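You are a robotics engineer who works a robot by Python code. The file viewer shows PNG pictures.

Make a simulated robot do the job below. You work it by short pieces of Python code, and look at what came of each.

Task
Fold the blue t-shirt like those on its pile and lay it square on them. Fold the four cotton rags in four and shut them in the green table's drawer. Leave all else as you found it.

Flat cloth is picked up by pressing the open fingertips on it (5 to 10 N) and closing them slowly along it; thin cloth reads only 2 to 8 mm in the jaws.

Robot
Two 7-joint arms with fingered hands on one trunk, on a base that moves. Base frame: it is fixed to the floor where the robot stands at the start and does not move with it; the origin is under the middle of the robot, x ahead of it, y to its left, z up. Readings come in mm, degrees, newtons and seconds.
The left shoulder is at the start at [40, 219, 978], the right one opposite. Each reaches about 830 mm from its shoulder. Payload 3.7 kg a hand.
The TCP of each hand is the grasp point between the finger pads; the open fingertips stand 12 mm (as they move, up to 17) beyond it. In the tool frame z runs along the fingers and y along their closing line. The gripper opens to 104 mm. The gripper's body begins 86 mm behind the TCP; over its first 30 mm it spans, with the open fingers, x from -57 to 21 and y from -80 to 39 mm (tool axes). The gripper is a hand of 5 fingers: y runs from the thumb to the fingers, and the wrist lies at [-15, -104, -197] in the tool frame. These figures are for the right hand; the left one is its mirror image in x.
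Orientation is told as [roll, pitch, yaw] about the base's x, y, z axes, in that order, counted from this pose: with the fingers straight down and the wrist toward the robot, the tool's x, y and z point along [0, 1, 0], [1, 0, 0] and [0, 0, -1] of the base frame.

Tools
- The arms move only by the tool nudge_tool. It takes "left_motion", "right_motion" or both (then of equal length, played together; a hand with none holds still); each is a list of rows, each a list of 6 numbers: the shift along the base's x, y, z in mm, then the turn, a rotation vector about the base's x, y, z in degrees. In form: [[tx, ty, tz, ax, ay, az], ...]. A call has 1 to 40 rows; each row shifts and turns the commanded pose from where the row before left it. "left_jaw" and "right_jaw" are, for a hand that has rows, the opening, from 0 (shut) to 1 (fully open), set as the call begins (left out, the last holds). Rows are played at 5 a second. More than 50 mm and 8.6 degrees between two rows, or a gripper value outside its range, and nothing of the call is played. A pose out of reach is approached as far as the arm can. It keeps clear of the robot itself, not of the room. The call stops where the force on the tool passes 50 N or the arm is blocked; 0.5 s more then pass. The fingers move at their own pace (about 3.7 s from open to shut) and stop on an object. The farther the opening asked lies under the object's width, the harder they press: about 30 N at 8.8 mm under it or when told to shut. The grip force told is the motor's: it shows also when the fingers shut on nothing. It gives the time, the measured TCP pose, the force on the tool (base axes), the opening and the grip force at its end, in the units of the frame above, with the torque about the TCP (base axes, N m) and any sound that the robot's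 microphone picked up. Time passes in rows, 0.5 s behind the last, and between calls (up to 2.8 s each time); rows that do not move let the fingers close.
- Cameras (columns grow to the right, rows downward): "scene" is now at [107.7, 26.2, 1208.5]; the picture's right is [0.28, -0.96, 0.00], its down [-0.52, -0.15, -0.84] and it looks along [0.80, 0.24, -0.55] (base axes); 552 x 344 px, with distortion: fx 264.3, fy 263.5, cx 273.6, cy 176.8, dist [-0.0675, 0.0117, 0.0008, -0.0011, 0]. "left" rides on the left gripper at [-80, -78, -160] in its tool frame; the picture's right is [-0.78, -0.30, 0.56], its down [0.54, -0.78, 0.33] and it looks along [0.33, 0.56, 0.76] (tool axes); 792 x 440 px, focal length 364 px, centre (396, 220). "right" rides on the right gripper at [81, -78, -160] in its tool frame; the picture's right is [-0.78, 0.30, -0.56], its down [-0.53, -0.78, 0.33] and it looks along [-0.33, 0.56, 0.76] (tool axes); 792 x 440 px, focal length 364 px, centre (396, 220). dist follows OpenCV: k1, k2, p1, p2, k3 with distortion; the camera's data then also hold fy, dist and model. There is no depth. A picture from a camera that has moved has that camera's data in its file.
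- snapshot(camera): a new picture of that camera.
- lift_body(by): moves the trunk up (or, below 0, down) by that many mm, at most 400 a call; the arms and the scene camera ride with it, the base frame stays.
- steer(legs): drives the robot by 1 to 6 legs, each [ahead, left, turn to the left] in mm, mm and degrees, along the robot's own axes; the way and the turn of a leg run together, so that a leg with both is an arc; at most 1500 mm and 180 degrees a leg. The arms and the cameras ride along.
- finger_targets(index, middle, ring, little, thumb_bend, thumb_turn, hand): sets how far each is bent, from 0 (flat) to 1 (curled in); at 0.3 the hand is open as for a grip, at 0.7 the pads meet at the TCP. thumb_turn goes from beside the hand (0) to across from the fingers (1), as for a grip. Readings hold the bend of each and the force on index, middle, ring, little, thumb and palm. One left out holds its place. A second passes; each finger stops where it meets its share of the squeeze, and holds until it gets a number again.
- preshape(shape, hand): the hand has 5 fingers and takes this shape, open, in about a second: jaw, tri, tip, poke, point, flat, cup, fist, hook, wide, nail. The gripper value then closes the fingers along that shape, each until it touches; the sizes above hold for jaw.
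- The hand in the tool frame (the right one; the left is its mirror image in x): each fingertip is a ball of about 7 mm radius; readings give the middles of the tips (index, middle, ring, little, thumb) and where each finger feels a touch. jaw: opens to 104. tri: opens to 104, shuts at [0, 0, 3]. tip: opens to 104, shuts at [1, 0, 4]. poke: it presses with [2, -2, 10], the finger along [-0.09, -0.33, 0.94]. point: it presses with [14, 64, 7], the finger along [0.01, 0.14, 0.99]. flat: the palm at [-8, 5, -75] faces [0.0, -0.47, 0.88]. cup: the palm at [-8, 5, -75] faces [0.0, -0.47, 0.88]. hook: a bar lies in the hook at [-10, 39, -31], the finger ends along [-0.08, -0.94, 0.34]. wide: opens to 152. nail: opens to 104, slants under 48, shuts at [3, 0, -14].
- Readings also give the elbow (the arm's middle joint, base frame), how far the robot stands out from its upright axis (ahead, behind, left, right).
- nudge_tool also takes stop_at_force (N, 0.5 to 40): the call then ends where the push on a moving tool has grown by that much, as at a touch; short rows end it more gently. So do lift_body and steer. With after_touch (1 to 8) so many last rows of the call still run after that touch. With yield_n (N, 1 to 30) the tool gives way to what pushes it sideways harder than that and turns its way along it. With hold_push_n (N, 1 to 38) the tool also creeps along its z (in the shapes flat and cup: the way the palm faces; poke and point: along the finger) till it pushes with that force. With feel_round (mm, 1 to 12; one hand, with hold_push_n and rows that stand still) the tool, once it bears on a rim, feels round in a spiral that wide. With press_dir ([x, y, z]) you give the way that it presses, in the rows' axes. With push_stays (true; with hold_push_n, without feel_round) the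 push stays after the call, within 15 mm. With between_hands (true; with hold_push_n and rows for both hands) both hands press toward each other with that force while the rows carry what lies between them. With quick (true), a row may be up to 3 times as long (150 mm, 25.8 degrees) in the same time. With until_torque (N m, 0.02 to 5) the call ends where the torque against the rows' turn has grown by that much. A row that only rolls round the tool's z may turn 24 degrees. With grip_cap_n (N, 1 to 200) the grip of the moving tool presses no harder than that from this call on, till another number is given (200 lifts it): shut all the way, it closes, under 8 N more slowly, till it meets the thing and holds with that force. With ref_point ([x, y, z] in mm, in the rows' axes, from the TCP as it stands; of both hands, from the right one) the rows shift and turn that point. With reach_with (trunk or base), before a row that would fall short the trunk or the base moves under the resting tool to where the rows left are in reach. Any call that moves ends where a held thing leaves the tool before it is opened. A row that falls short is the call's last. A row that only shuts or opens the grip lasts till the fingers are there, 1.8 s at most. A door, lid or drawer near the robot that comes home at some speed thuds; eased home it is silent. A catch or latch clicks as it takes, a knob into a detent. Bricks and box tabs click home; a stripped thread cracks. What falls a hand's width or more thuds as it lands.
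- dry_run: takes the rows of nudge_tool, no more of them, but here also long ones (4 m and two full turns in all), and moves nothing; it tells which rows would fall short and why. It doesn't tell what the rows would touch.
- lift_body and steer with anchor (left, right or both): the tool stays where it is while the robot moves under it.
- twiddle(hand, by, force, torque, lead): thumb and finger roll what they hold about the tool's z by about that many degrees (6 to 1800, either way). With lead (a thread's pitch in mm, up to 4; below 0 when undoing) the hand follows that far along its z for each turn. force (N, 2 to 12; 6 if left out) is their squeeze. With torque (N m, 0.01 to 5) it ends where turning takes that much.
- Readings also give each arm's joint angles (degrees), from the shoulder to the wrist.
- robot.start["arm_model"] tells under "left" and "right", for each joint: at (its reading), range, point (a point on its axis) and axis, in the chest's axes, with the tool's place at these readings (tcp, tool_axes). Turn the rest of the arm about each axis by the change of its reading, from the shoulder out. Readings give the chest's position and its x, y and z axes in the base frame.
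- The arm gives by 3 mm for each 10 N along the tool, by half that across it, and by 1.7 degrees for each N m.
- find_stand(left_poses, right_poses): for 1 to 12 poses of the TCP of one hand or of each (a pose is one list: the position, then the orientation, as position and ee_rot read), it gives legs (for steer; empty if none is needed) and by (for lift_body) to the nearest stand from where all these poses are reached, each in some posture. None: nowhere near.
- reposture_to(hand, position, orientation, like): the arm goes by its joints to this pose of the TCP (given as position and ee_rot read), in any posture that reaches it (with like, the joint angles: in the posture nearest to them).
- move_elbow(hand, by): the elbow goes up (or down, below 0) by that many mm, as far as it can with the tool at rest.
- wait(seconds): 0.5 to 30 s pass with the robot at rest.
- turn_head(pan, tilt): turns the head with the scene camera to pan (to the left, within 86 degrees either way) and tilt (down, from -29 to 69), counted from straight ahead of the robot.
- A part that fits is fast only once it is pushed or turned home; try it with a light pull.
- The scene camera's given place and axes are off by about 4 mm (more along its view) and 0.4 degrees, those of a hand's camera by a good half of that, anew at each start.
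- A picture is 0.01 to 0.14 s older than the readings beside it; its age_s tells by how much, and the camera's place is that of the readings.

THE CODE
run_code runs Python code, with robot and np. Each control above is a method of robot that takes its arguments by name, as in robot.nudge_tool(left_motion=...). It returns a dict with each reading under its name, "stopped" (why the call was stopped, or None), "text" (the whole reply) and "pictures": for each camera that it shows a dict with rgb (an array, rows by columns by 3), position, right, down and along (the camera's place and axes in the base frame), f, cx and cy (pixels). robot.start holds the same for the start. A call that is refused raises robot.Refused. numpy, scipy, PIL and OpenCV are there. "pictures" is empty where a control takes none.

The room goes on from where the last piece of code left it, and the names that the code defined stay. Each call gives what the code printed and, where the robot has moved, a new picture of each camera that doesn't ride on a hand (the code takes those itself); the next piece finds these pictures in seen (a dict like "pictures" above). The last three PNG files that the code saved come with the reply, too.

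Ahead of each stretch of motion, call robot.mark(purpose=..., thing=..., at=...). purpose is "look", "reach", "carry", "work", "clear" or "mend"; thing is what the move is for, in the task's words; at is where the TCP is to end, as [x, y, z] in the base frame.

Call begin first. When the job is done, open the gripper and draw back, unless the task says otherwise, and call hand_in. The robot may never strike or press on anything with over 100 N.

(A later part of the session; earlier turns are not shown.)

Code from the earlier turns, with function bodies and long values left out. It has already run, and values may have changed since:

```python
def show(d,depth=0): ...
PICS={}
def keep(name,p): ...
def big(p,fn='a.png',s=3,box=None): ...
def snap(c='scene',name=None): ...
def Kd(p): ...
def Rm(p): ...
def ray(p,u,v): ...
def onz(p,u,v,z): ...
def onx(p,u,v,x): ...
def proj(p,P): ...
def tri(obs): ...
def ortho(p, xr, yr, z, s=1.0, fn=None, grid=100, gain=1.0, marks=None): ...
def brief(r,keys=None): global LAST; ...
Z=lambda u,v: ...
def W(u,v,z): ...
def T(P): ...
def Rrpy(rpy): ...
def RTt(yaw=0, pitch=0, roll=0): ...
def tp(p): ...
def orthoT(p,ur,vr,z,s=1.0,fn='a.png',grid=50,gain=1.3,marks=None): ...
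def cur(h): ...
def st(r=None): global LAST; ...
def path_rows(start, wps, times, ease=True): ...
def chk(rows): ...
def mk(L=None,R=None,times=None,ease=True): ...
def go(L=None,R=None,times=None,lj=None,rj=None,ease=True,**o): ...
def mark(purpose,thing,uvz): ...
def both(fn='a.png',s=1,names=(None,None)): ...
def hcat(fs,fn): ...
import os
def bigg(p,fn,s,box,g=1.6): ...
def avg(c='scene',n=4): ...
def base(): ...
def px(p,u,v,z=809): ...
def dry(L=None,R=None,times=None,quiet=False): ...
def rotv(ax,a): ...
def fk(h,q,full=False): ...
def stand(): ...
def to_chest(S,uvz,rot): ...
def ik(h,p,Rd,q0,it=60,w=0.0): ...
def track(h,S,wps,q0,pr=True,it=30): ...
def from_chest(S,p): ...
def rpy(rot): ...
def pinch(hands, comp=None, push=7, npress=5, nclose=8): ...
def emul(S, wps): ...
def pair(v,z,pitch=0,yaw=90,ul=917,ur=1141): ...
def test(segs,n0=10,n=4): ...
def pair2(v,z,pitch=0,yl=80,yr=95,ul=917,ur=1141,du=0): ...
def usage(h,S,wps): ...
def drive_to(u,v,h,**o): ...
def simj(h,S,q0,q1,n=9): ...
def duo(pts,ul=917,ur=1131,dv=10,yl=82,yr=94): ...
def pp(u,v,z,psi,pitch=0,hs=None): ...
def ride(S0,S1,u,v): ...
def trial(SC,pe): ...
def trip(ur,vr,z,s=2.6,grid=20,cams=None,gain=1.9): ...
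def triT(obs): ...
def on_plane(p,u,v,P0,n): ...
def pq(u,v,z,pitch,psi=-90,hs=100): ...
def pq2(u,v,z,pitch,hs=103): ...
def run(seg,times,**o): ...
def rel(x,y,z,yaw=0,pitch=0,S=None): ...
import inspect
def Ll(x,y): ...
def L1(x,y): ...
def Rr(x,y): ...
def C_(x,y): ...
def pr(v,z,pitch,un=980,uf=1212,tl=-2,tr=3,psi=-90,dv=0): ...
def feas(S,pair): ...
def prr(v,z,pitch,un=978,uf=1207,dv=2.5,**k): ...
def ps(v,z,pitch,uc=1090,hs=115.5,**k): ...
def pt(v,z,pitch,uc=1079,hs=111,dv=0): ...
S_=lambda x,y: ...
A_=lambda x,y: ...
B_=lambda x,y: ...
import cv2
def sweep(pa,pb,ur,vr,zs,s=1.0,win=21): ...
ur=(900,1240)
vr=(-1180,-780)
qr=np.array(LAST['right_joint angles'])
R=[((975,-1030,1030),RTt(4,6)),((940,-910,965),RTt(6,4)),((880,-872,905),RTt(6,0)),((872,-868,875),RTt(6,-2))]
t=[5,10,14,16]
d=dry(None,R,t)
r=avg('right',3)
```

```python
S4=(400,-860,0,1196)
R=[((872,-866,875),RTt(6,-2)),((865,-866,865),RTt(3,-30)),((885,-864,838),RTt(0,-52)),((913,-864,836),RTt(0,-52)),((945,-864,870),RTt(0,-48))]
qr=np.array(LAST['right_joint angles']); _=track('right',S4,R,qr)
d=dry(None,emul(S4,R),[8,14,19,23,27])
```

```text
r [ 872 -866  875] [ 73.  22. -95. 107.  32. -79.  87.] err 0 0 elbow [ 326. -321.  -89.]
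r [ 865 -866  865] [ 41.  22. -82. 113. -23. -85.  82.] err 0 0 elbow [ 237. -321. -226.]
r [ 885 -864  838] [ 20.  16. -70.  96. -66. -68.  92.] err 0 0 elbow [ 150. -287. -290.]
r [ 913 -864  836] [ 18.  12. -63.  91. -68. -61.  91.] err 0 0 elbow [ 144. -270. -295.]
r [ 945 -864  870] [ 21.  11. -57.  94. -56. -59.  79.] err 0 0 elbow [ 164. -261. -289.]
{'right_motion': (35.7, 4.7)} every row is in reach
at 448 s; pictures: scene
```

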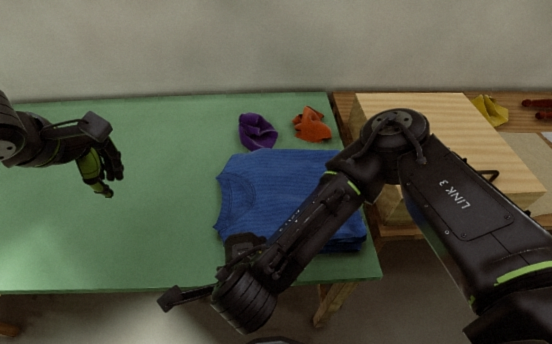

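```python
mark('reach','blue t-shirt: overhanging near shoulder',(884,-864,838))
drive_to(400,-880,0,anchor='right')
R=[((870,-866,862),RTt(3,-28)),((882,-864,839),RTt(0,-52))]
d=dry(None,R,[6,12]); assert 'every row is in reach' in d['text']
go(None,R,[6,12],rj=0.27)
r=avg('right',3); PICS['r71']=r
bigg(r,'a.png',3,(120,40,620,440),2.4)
print(LAST['right_fingertips'])
```

```text
leg [-174.4   46.2   -2.2]
t=452.6 stopped=None base(u,v,h)=[ 388. -880.],-0.3 chestz=1199.2
  left: [ 796.4 -627.9 1050.1] rot [-0.1  4.9 -0.4] F [0.1, 0.2, -0.4] w 23.6 g 0.0 ff [0.1, 0.0, 0.0, 0.0, 0.1, 0.1] elbow [ 564. -372. 1172.]
  right: [ 864.2 -865.9  875.1] rot [ 0.  -1.9  5.9] F [-0.1, 0.2, 0.3] w 4.8 g 0.0 ff [0.1, 0.0, 0.1, 0.0, 0.0, 0.1] elbow [  742. -1165.  1184.]
{'right_motion': (5.2, 4.4)} every row is in reach
t=455.4 stopped=None base(u,v,h)=[ 388. -880.],-0.3 chestz=1198.4
  left: [ 796.6 -628.  1050. ] rot [-0.1  4.9 -0.4] F [0.3, -0.1, -0.8] w 23.6 g 0.1 ff [0.0, 0.0, 0.0, 0.1, 0.0, 0.0] elbow [ 565. -372. 1172.]
  right: [ 882.3 -864.3  839.3] rot [ -0.5 -52.1   0.3] F [-1.9, 0.2, -1.1] w 27.6 g 0.1 ff [0.1, 0.0, 0.1, 0.0, 0.0, 0.1] elbow [  679. -1145.  1005.]
  >> right joints allow a turn about the tool's z of: [100.0, -130.0]
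[[5.5, 20.5, 4.2], [-11.3, 20.1, 3.8], [-28.4, 21.9, -0.1], [-41.9, 23.7, -11.8], [0.5, -21.6, 2.3]]
at 455 s; pictures: scene, a.png
```

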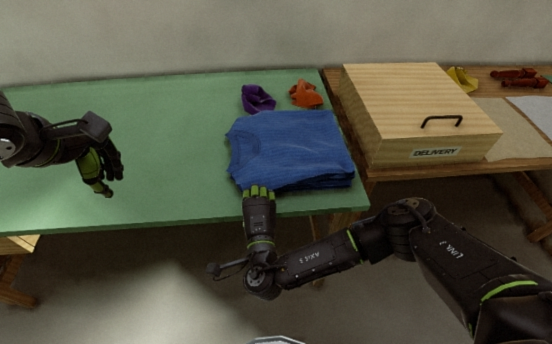

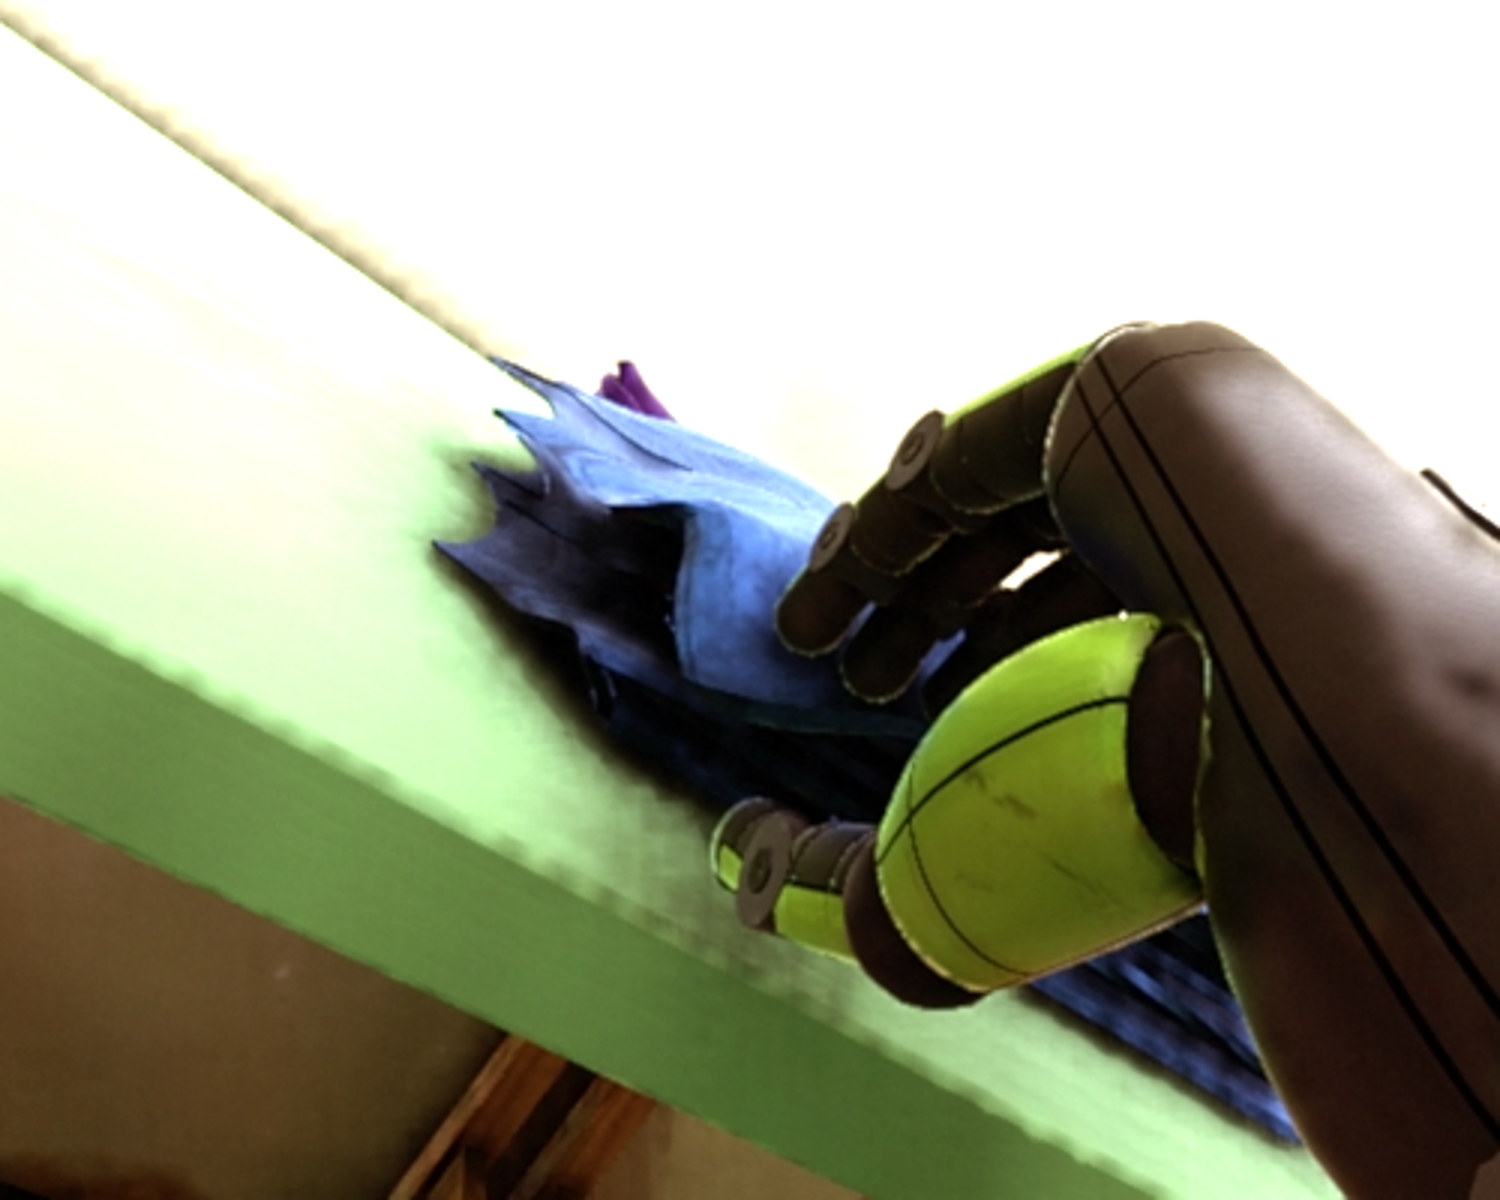

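```python
r1=PICS['r71']; r0=PICS['r70']; p=PICS['s38']
A_=lambda x,y:(r1,x/3+119.5,y/3+39.5); B_=lambda x,y:(r0,x/2-.5,y/2-.5)
for n,o in dict(end=[A_(688,680),B_(690,487),(p,232.5,262)],end2=[A_(688,680),B_(690,487)],notch=[A_(690,510),B_(728,378)],n2=[A_(610,507),B_(700,355)],tip=[A_(495,411),B_(696,208)],ftip=[A_(487,357),B_(821,38)],piletip=[A_(433,542),B_(667,268)]).items(): print(n,triT(o))
```

```text
end (array([ 907., -848.,  831.]), [array([-1.6,  0.6]), array([ 4. , -2.7]), array([-0.2,  1.2])])
end2 (array([ 902., -847.,  833.]), [array([-0.7, -0.4]), array([0.4, 0.5])])
notch (array([ 927., -833.,  857.]), [array([-1.1, -0.7]), array([0.9, 1. ])])
n2 (array([ 935., -822.,  848.]), [array([0.5, 0.4]), array([-0.4, -0.4])])
tip (array([ 989., -793.,  846.]), [array([-1.3, -1. ]), array([1.2, 1.2])])
ftip (array([1142., -785.,  845.]), [array([-0.6, -0.5]), array([0.6, 0.7])])
piletip (array([ 991., -799.,  810.]), [array([-1.5, -1.1]), array([1.2, 1.2])])
at 455 s; pictures: none, as the robot has not moved
```

```python
mark('work','blue t-shirt: tuck the near shoulder onto the pile',(948,-862,858))
go(None,[((913,-863,841),RTt(0,-52))],[4])
go(None,[((914,-863,843),RTt(0,-52)),((914,-863,843),RTt(0,-52))],[4,7],rj=0,ease=False)
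r=snap('right','r72')
go(None,[((928,-862,858),RTt(0,-52)),((950,-862,860),RTt(0,-52))],[3,7])
r2=avg('right',2); PICS['r73']=r2
bigg(r,'t1.png',2.6,(180,100,540,420),2.4); bigg(r2,'t2.png',2.6,(180,100,540,420),2.4); hcat(['t1.png','t2.png'],'b.png'); os.remove('t1.png'); os.remove('t2.png')
p=avg('scene',4); bigg(p,'a.png',7,(200,90,380,230),2)
```

```text
t=456.6 stopped=None base(u,v,h)=[ 388. -880.],-0.3 chestz=1198.4
  left: [ 796.6 -628.1 1050.1] rot [-0.1  4.9 -0.4] F [0.4, 0.1, -0.6] w 23.6 g 0.0 ff [0.0, 0.0, 0.1, 0.0, 0.0, 0.1] elbow [ 565. -372. 1172.]
  right: [ 913.4 -862.9  840.9] rot [  0.2 -52.2  -0.2] F [-3.3, 0.2, -0.2] w 27.6 g 0.1 ff [0.1, 0.0, 0.1, 0.1, 0.0, 0.0] elbow [  683. -1142.  1011.]
  >> right joints allow a turn about the tool's z of: [100.0, -120.0]
t=458.5 stopped=None base(u,v,h)=[ 388. -880.],-0.3 chestz=1198.4
  left: [ 796.4 -628.1 1050.1] rot [-0.1  4.9 -0.4] F [0.0, 0.1, -1.0] w 23.6 g 0.1 ff [0.0, 0.1, 0.0, 0.0, 0.0, 0.0] elbow [ 565. -372. 1172.]
  right: [ 913.1 -862.5  843.7] rot [  0.4 -51.8  -0.3] F [-2.8, 0.5, -0.2] w 0.0 g 29.8 ff [0.0, 0.1, 0.0, 0.0, 0.0, 0.0] elbow [  684. -1143.  1012.]
  >> right joints allow a turn about the tool's z of: [100.0, -120.0]
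t=460.4 stopped=None base(u,v,h)=[ 388. -880.],-0.3 chestz=1198.5
  left: [ 796.8 -628.  1050. ] rot [-0.1  4.9 -0.4] F [0.3, -0.3, -0.6] w 23.6 g 0.0 ff [0.1, 0.1, 0.0, 0.0, 0.0, 0.0] elbow [ 565. -372. 1172.]
  right: [ 951.4 -863.1  858.6] rot [  0.3 -51.7  -0.3] F [-2.2, 0.0, -1.2] w 0.0 g 29.9 ff [0.1, 0.1, 0.0, 0.0, 0.0, 0.0] elbow [  694. -1142.  1027.]
  >> right joints allow a turn about the tool's z of: [110.0, -120.0]
at 460 s; pictures: scene, b.png, a.png
```

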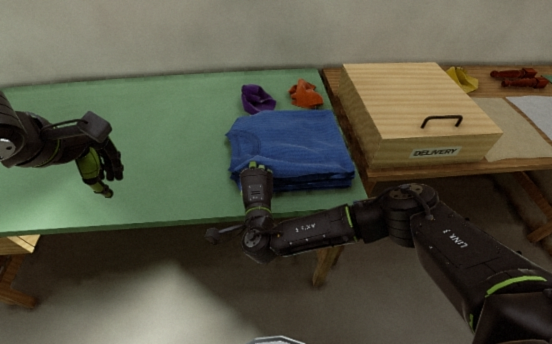

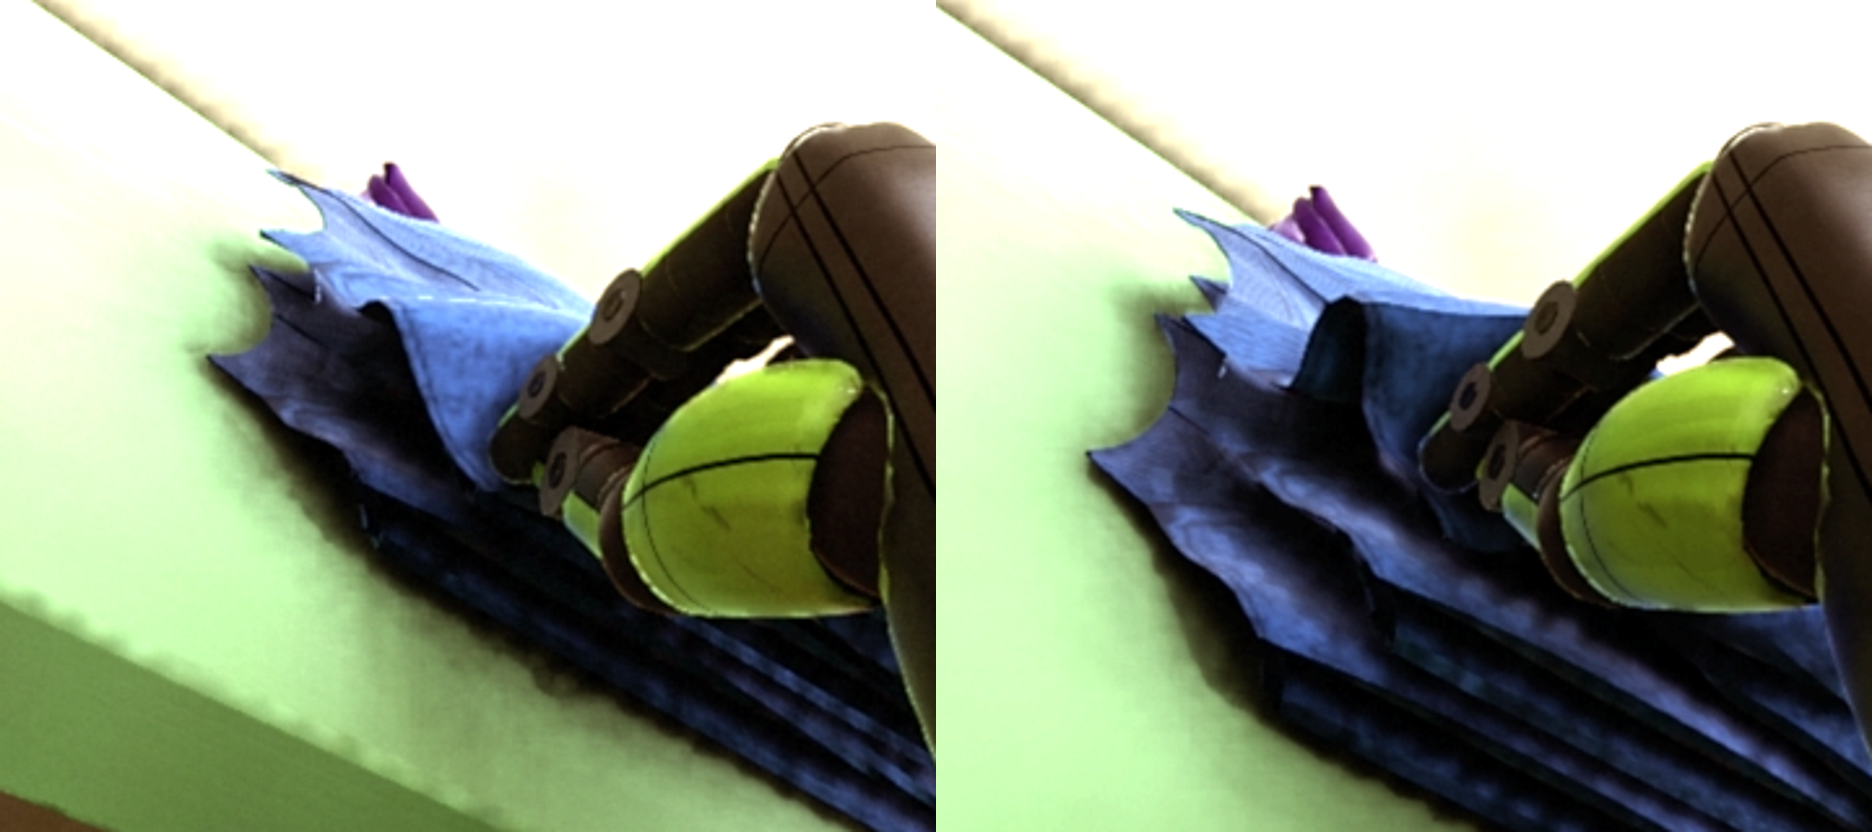

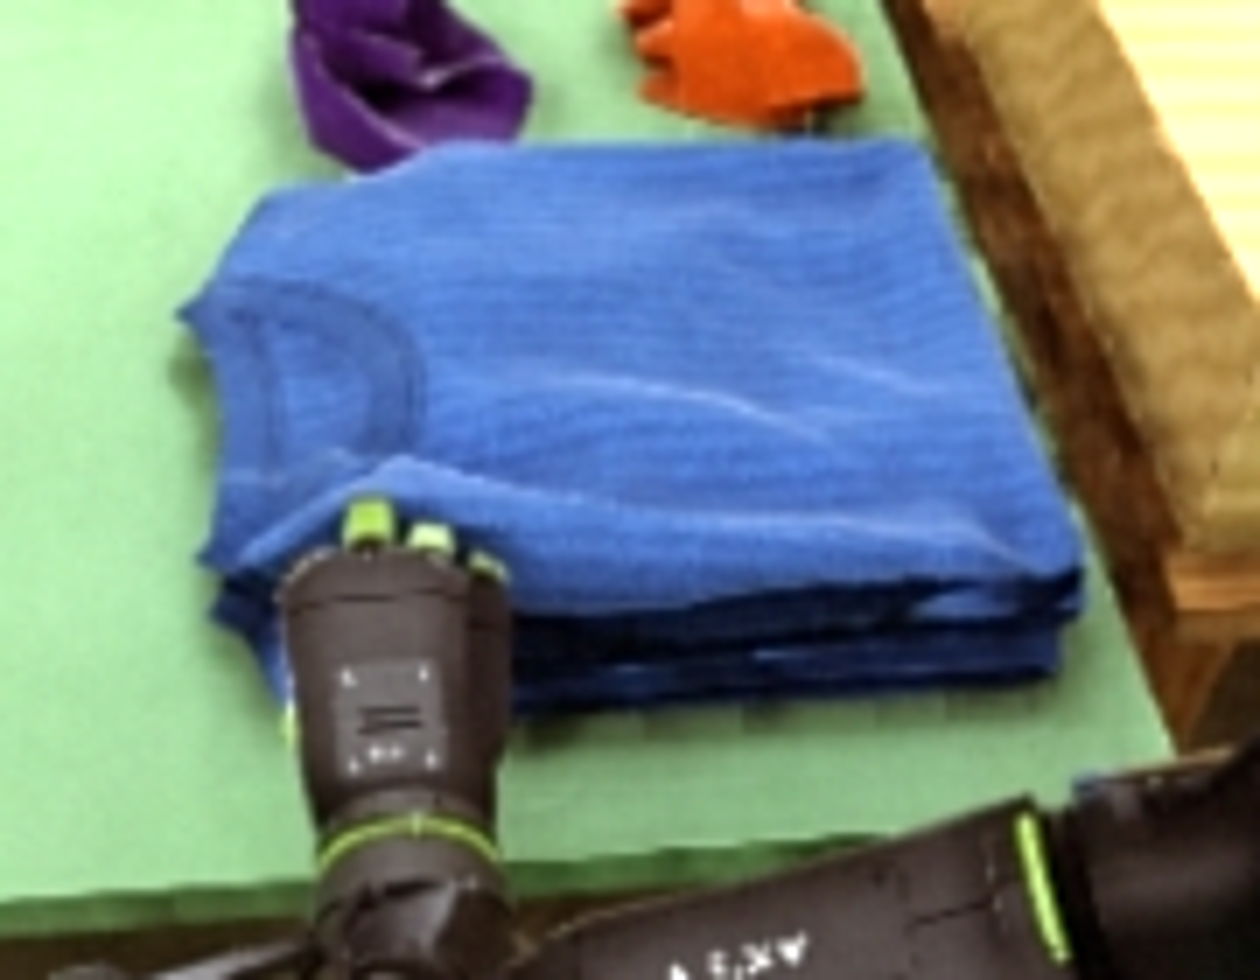

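```python
go(None,[((967,-863,855),RTt(0,-54))],[3])
mark('clear','blue t-shirt: near shoulder',(890,-875,900))
go(None,[((967,-863,856),RTt(0,-54)),((935,-860,856),RTt(0,-54)),((895,-862,872),RTt(0,-48)),((880,-880,920),RTt(0,-35))],[4,8,11,15],rj=0.13)
r2=avg('right',2); PICS['r74']=r2
bigg(r2,'b.png',3,(120,40,620,440),2.4)
p=avg('scene',5); PICS['s39']=p; bigg(p,'a.png',7,(200,90,380,230),2)
```

```text
t=461.4 stopped=None base(u,v,h)=[ 388. -880.],-0.3 chestz=1199.9
  left: [ 796.7 -628.  1049.9] rot [-0.1  4.9 -0.4] F [0.4, -0.2, -0.7] w 23.6 g 0.1 ff [0.0, 0.1, 0.0, 0.0, 0.1, 0.1] elbow [ 564. -372. 1173.]
  right: [ 966.4 -862.4  855.2] rot [ -0.6 -54.1   0.7] F [-2.5, 0.3, -0.9] w 0.0 g 29.9 ff [0.1, 0.0, 0.1, 0.0, 0.0, 0.0] elbow [  696. -1133.  1028.]
  >> right joints allow a turn about the tool's z of: [100.0, -120.0]
t=464.8 stopped=None base(u,v,h)=[ 388. -880.],-0.3 chestz=1199.7
  left: [ 796.8 -628.2 1050. ] rot [-0.1  4.9 -0.4] F [0.3, -0.3, -0.7] w 23.6 g 0.0 ff [0.1, 0.0, 0.1, 0.0, 0.0, 0.1] elbow [ 564. -371. 1173.]
  right: [ 880.  -880.3  920.1] rot [ -0.1 -35.2   0.3] F [-1.3, 0.4, -0.5] w 15.6 g 0.1 ff [0.0, 0.1, 0.0, 0.0, 0.1, 0.0] elbow [  701. -1188.  1059.]
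  >> right joints allow a turn about the tool's z of: [60.0, -110.0]
at 465 s; pictures: scene, b.png, a.png
```

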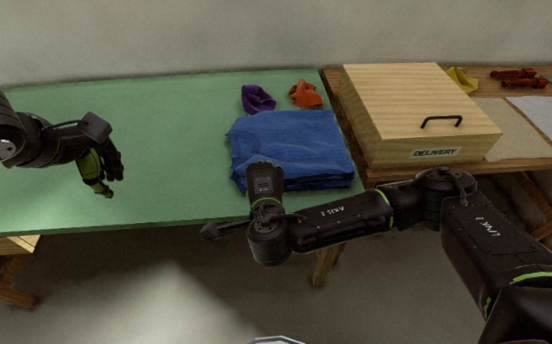

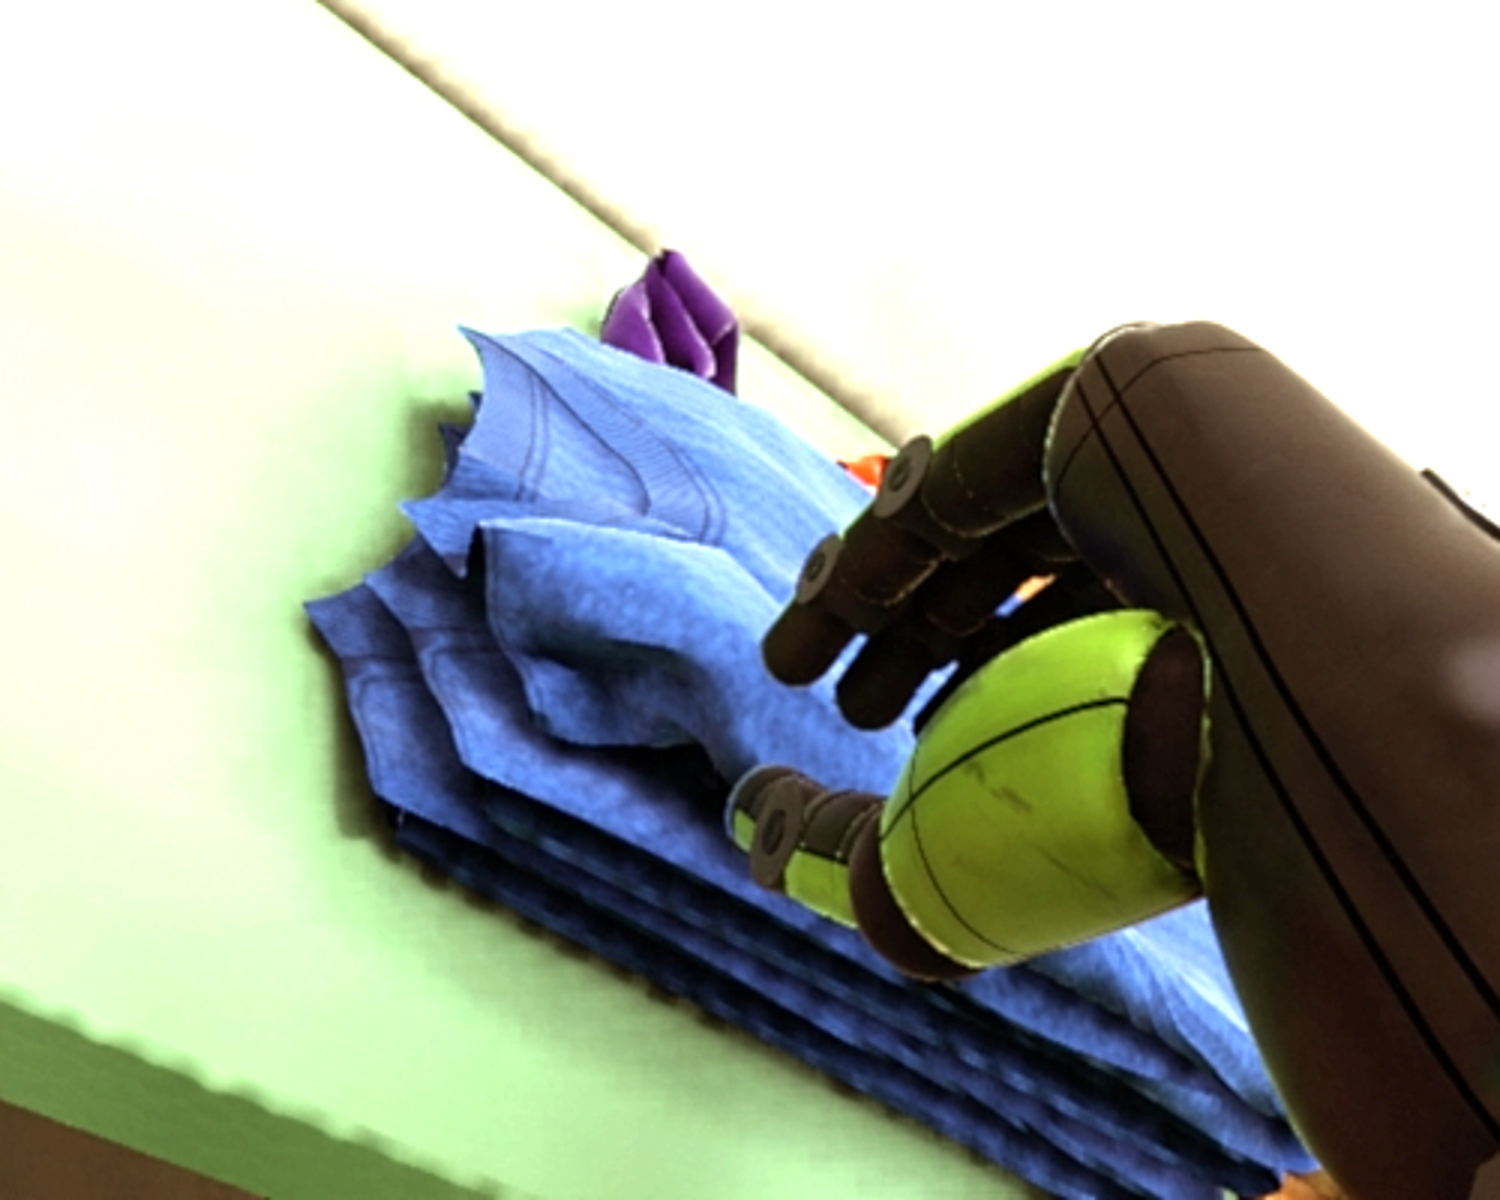

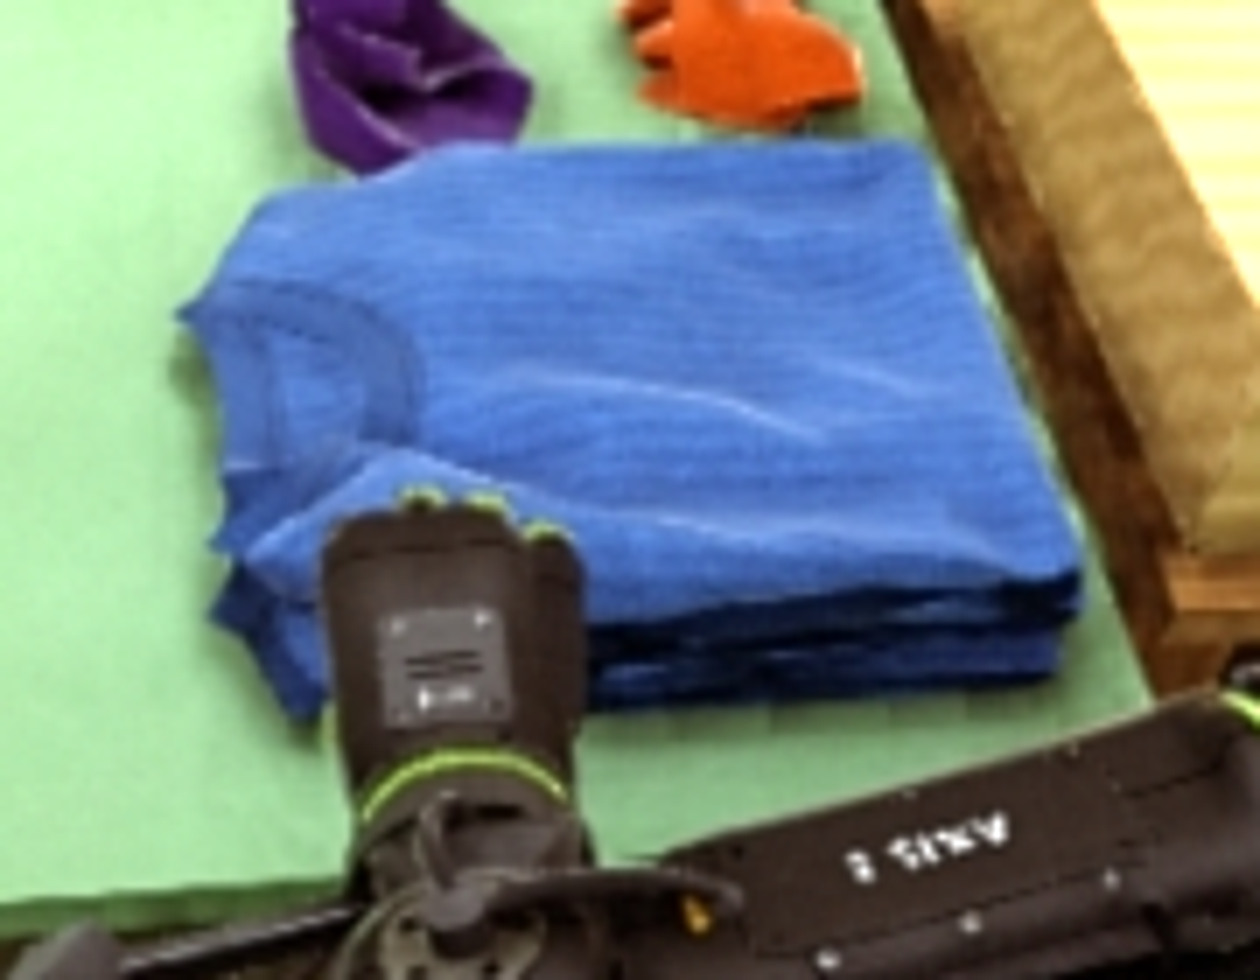

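```python
mark('work','blue t-shirt: pat flat',(900,-862,810))
r=robot.preshape(shape='flat',hand='right'); st(r)
print(r['right_fingertips'],r['right_width'],r['right_bend'])
r1=PICS['r74']; p=PICS['s39']
A_=lambda x,y:(r1,x/3+119.5,y/3+39.5); B_=lambda x,y:(p,x/7+199.5,y/7+89.5)
for n,o in dict(archL=[A_(480,523),B_(243,552)],archtop=[A_(722,548),B_(400,448)],tip=[A_(400,505),B_(208,545)],ftip=[A_(457,325),B_(175,318)],pile=[A_(303,603),B_(208,612)]).items(): print(n,triT(o))
```

```text
t=465.7 stopped=None base(u,v,h)=[ 388. -880.],-0.3 chestz=1199.7
  left: [ 796.7 -628.  1050. ] rot [-0.1  4.9 -0.4] F [0.3, -0.2, -0.5] w 23.6 g 0.1 ff [0.0, 0.0, 0.0, 0.1, 0.0, 0.0] elbow [ 564. -371. 1173.]
  right: [ 879.9 -879.8  919.7] rot [ -0.2 -35.3   0.3] F [-1.4, 0.4, -0.5] w 96.0 g 0.1 ff [0.0, 0.0, 0.1, 0.0, 0.1, 0.0] elbow [  701. -1187.  1058.]
[[10.7, 92.7, -19.5], [-11.3, 100.0, -14.1], [-32.5, 91.1, -17.3], [-55.8, 68.8, -31.1], [46.7, 53.1, -44.6]] 96.0 [0.03, 0.04, 0.06, 0.11, 0.34, 0.21]
archL (array([ 978., -823.,  870.]), [array([0.6, 0.8]), array([-0.3, -0.1])])
archtop (array([1014., -886.,  886.]), [array([0.5, 1. ]), array([-0.3, -0.2])])
tip (array([1003., -805.,  849.]), [array([1.1, 1.3]), array([-0.5, -0.1])])
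ftip (array([1144., -787.,  849.]), [array([1.4, 1.5]), array([-0.7, -0.1])])
pile (array([1005., -799.,  804.]), [array([1.3, 1.6]), array([-0.5, -0.2])])
at 466 s; pictures: scene
```

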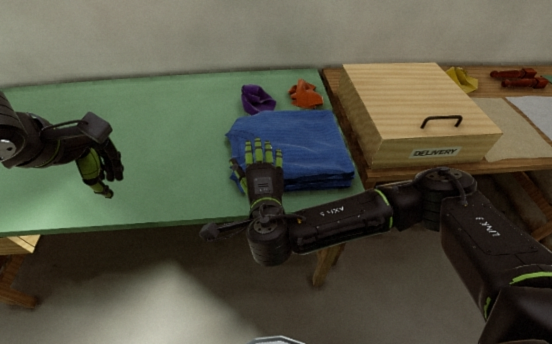

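```python
mark('work','blue t-shirt: pat flat',(935,-855,790))
R=[((935,-860,875),RTt(0,-33)),((947,-855,838),RTt(0,-32))]
d=dry(None,R+[((935,-855,785),RTt(0,-32))],[3,6,12]); assert 'every row is in reach' in d['text']
go(None,R,[3,6])
go(None,[((935,-855,783),RTt(0,-32))],[7],ease=False,stop_at_force=7)
z0=T(cur('right')[0])[2]; u0=T(cur('right')[0])[0]
R=[((u0,-855,850),RTt(0,-32)),((1040,-895,885),RTt(0,-30)),((1122,-925,868),RTt(0,-30))]
d=dry(None,R,[4,8,13])
if 'every row is in reach' in d['text']: go(None,R,[4,8,13])
r2=avg('right',2); PICS['r75']=r2
bigg(r2,'b.png',2,(0,0,792,440),2.4)
p=avg('scene',5); PICS['s40']=p; bigg(p,'a.png',7,(200,70,380,210),2)
```

```text
{'right_motion': (30.1, 0.8)} every row is in reach
t=467.4 stopped=None base(u,v,h)=[ 388. -880.],-0.3 chestz=1199.0
  left: [ 796.8 -628.1 1050. ] rot [-0.1  4.9 -0.4] F [0.0, -0.2, -0.6] w 23.6 g 0.0 ff [0.0, 0.1, 0.1, 0.0, 0.0, 0.0] elbow [ 564. -372. 1172.]
  right: [ 947.3 -854.9  838.1] rot [  0.3 -31.9  -0.5] F [-1.3, 0.4, -0.6] w 96.0 g 0.1 ff [0.0, 0.0, 0.0, 0.0, 0.1, 0.0] elbow [  701. -1146.  1038.]
  >> right joints allow a turn about the tool's z of: [100.0, -210.0]
t=470.1 stopped=None base(u,v,h)=[ 388. -880.],-0.3 chestz=1199.4
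  left: [ 796.6 -628.  1050. ] rot [-0.1  4.9 -0.4] F [0.2, -0.1, -0.5] w 23.6 g 0.0 ff [0.0, 0.0, 0.1, 0.0, 0.0, 0.1] elbow [ 565. -372. 1172.]
  right: [ 935.8 -855.1  785.6] rot [ -0.6 -32.4   0.4] F [-0.2, -0.2, 5.2] w 96.0 g 0.1 ff [0.0, 0.0, 0.0, 0.0, 0.0, 0.1] elbow [  686. -1135.  1013.]
  >> right joints allow a turn about the tool's z of: [80.0, -210.0]
{'right_motion': (38.0, 0.5)} every row is in reach
t=473.3 stopped=None base(u,v,h)=[ 388. -880.],-0.3 chestz=1199.7
  left: [ 797.1 -627.9 1050.1] rot [-0.1  4.9 -0.4] F [-0.1, -0.1, -0.3] w 23.6 g 0.1 ff [0.0, 0.0, 0.0, 0.0, 0.1, 0.0] elbow [ 564. -371. 1173.]
  right: [1121.4 -925.   865.2] rot [  0.5 -29.4  -0.2] F [-1.2, 0.5, -0.3] w 96.0 g 0.1 ff [0.1, 0.1, 0.1, 0.0, 0.0, 0.0] elbow [  724. -1128.  1082.]
  >> right joints allow a turn about the tool's z of: [50.0, -70.0]
at 473 s; pictures: scene, b.png, a.png
```

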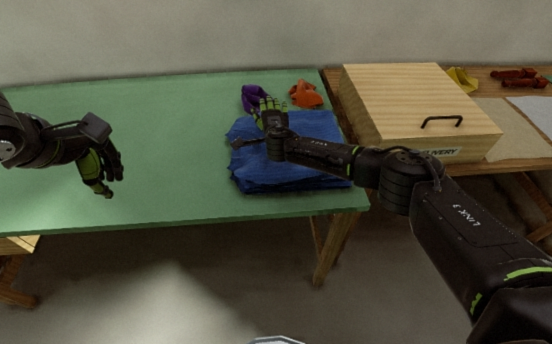

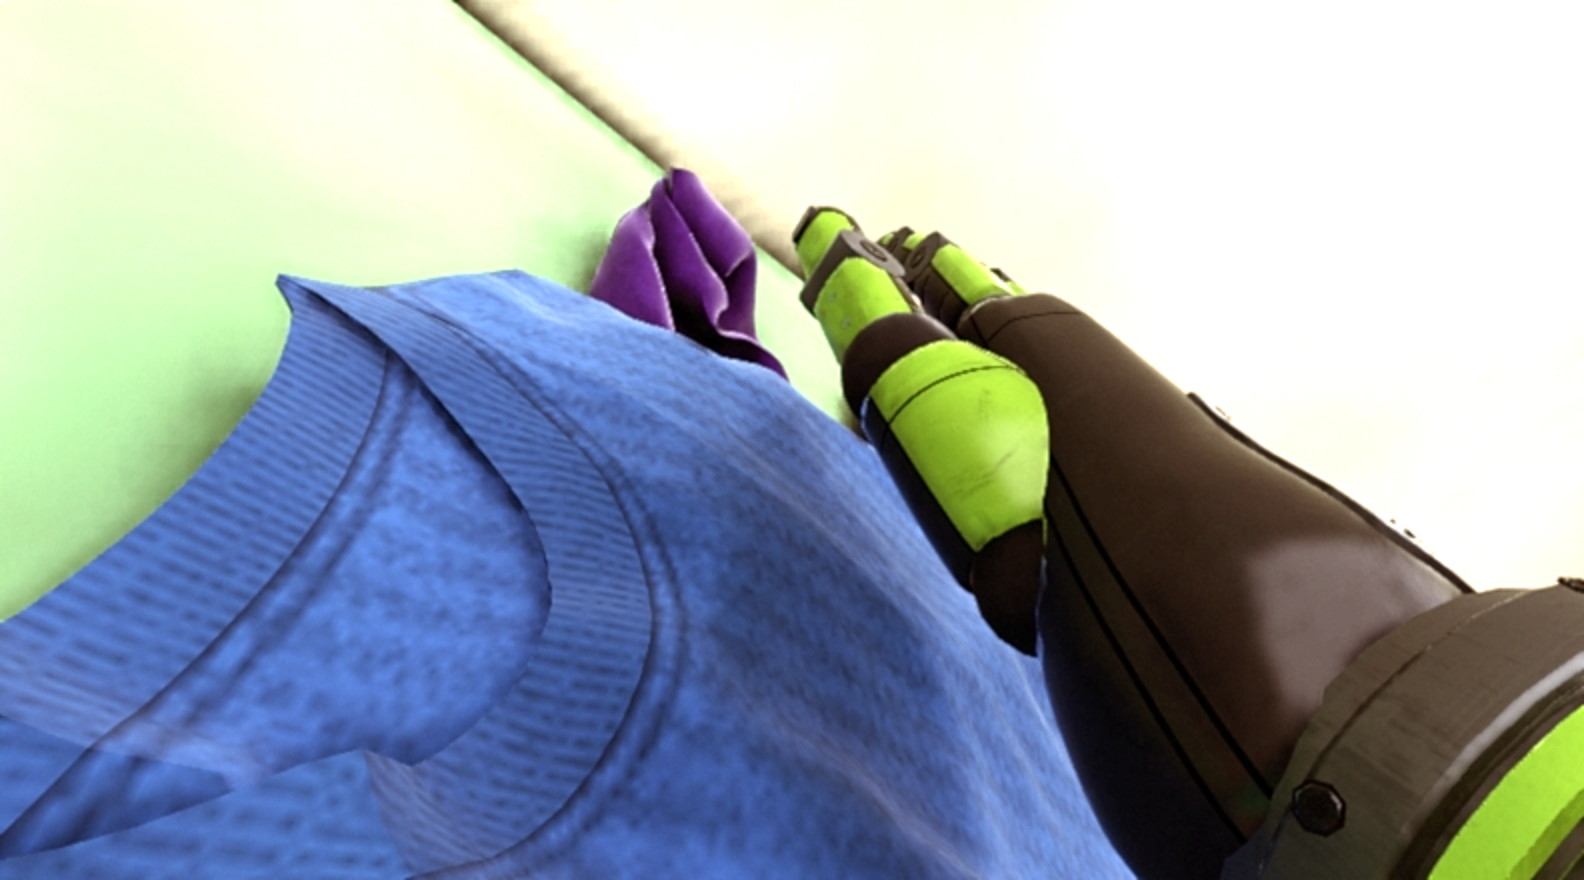

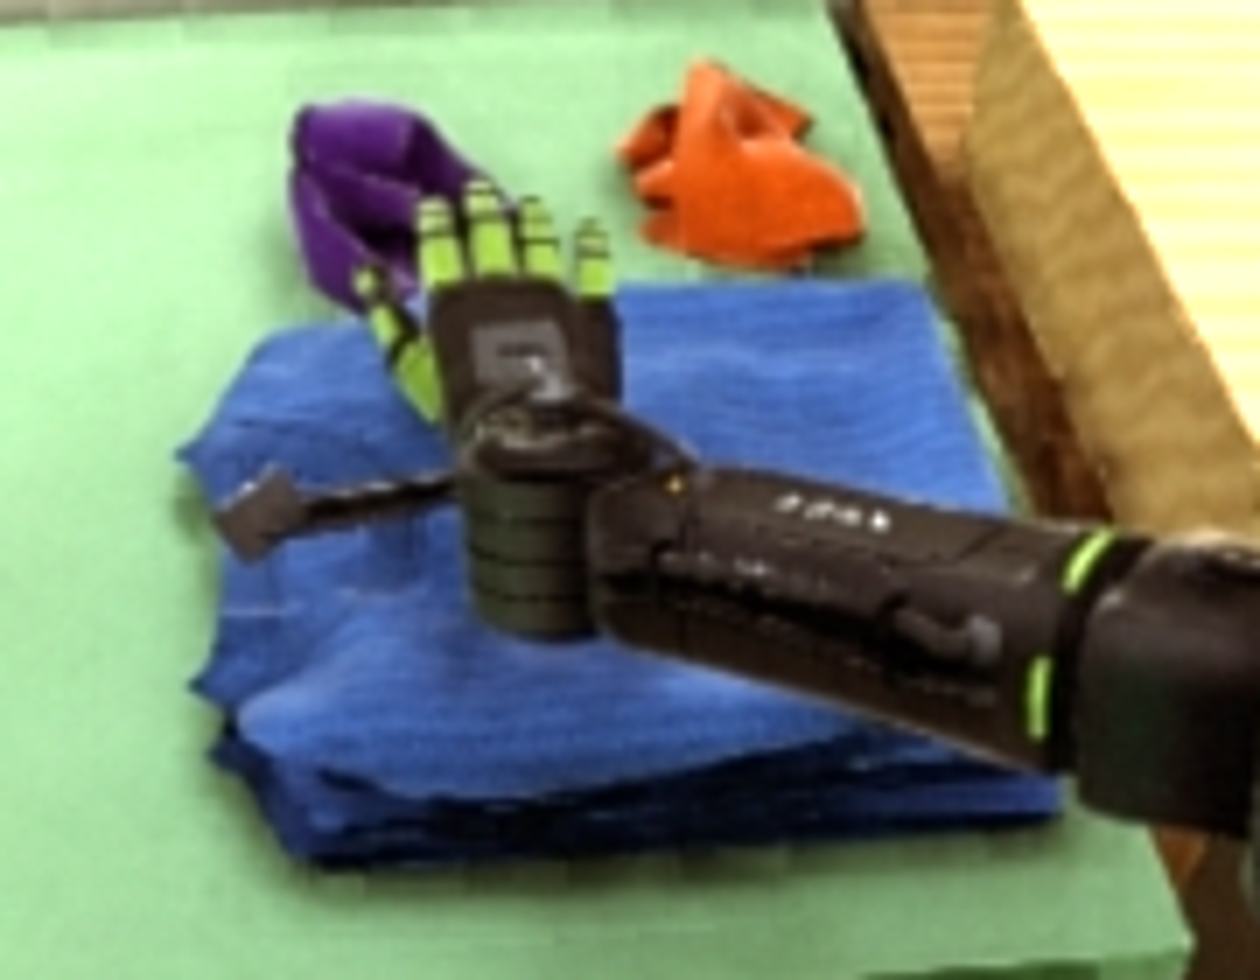

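```python
mark('work','blue t-shirt: pat flat',(1118,-925,803))
go(None,[((1126,-925,858),RTt(0,-24))],[2])
go(None,[((1118,-925,801),RTt(0,-23))],[7],ease=False,stop_at_force=7)
mark('clear','blue t-shirt',(830,-1130,1040))
R=[((1116,-925,870),RTt(0,-23)),((1000,-1030,985),RTt(0,-14)),((830,-1130,1040),RTt(0,0))]
d=dry(None,R,[4,9,16]); assert 'every row is in reach' in d['text']
go(None,R,[4,9,16],rj=0.3)
print(LAST['right_shape'],LAST['right_fingertips'])
p=avg('scene',6); PICS['s41']=p; bigg(p,'a.png',7,(200,80,380,220),2)
l=avg('left',2); r=avg('right',2); PICS['l76']=l; PICS['r76']=r
bigg(r,'b.png',3,(0,0,500,260),2.4); bigg(l,'c.png',4,(470,0,792,260),2.4)
```

```text
t=474.2 stopped=None base(u,v,h)=[ 388. -880.],-0.3 chestz=1199.7
  left: [ 797.  -627.7 1050.1] rot [-0.1  4.9 -0.4] F [0.1, -0.2, -0.5] w 23.6 g 0.0 ff [0.1, 0.0, 0.0, 0.0, 0.0, 0.1] elbow [ 564. -371. 1173.]
  right: [1125.8 -924.2  857.2] rot [  0.1 -23.9   0.1] F [-0.9, 0.5, -0.3] w 96.0 g 0.1 ff [0.0, 0.0, 0.0, 0.0, 0.0, 0.0] elbow [  728. -1113.  1089.]
  >> right joints allow a turn about the tool's z of: [40.0, -30.0]
t=477.7 stopped=None base(u,v,h)=[ 388. -880.],-0.3 chestz=1199.5
  left: [ 797.  -628.  1050.2] rot [-0.1  4.9 -0.4] F [0.3, -0.4, -0.4] w 23.6 g 0.1 ff [0.1, 0.0, 0.1, 0.0, 0.0, 0.1] elbow [ 564. -371. 1173.]
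  right: [1117.4 -926.   801.7] rot [ -0.  -23.4   0. ] F [0.0, 0.6, 0.4] w 96.0 g 0.0 ff [0.1, 0.0, 0.1, 0.0, 0.0, 0.1] elbow [  718. -1091.  1063.]
  >> right joints allow a turn about the tool's z of: [20.0, -30.0]
{'right_motion': (47.3, 2.0)} every row is in reach
t=481.6 stopped=None base(u,v,h)=[ 388. -880.],-0.3 chestz=1198.4
  left: [ 796.7 -629.2 1050.8] rot [-0.1  4.9 -0.4] F [-0.1, -0.1, -0.3] w 23.6 g 0.1 ff [0.1, 0.0, 0.1, 0.1, 0.0, 0.0] elbow [ 564. -372. 1172.]
  right: [  828.4 -1130.4  1040.4] rot [-0.2  0.1  0.1] F [0.2, 0.3, 0.3] w 96.0 g 0.1 ff [0.0, 0.2, 0.0, 0.1, 0.0, 0.1] elbow [  561. -1388.  1212.]
  >> right joints allow a turn about the tool's z of: [130.0, -220.0]
flat [[10.3, 95.9, -24.5], [-10.4, 106.1, -20.2], [-33.1, 98.3, -24.1], [-54.9, 74.5, -35.6], [41.5, 56.1, -47.1]]
at 482 s; pictures: scene, a.png, b.png, c.png
```

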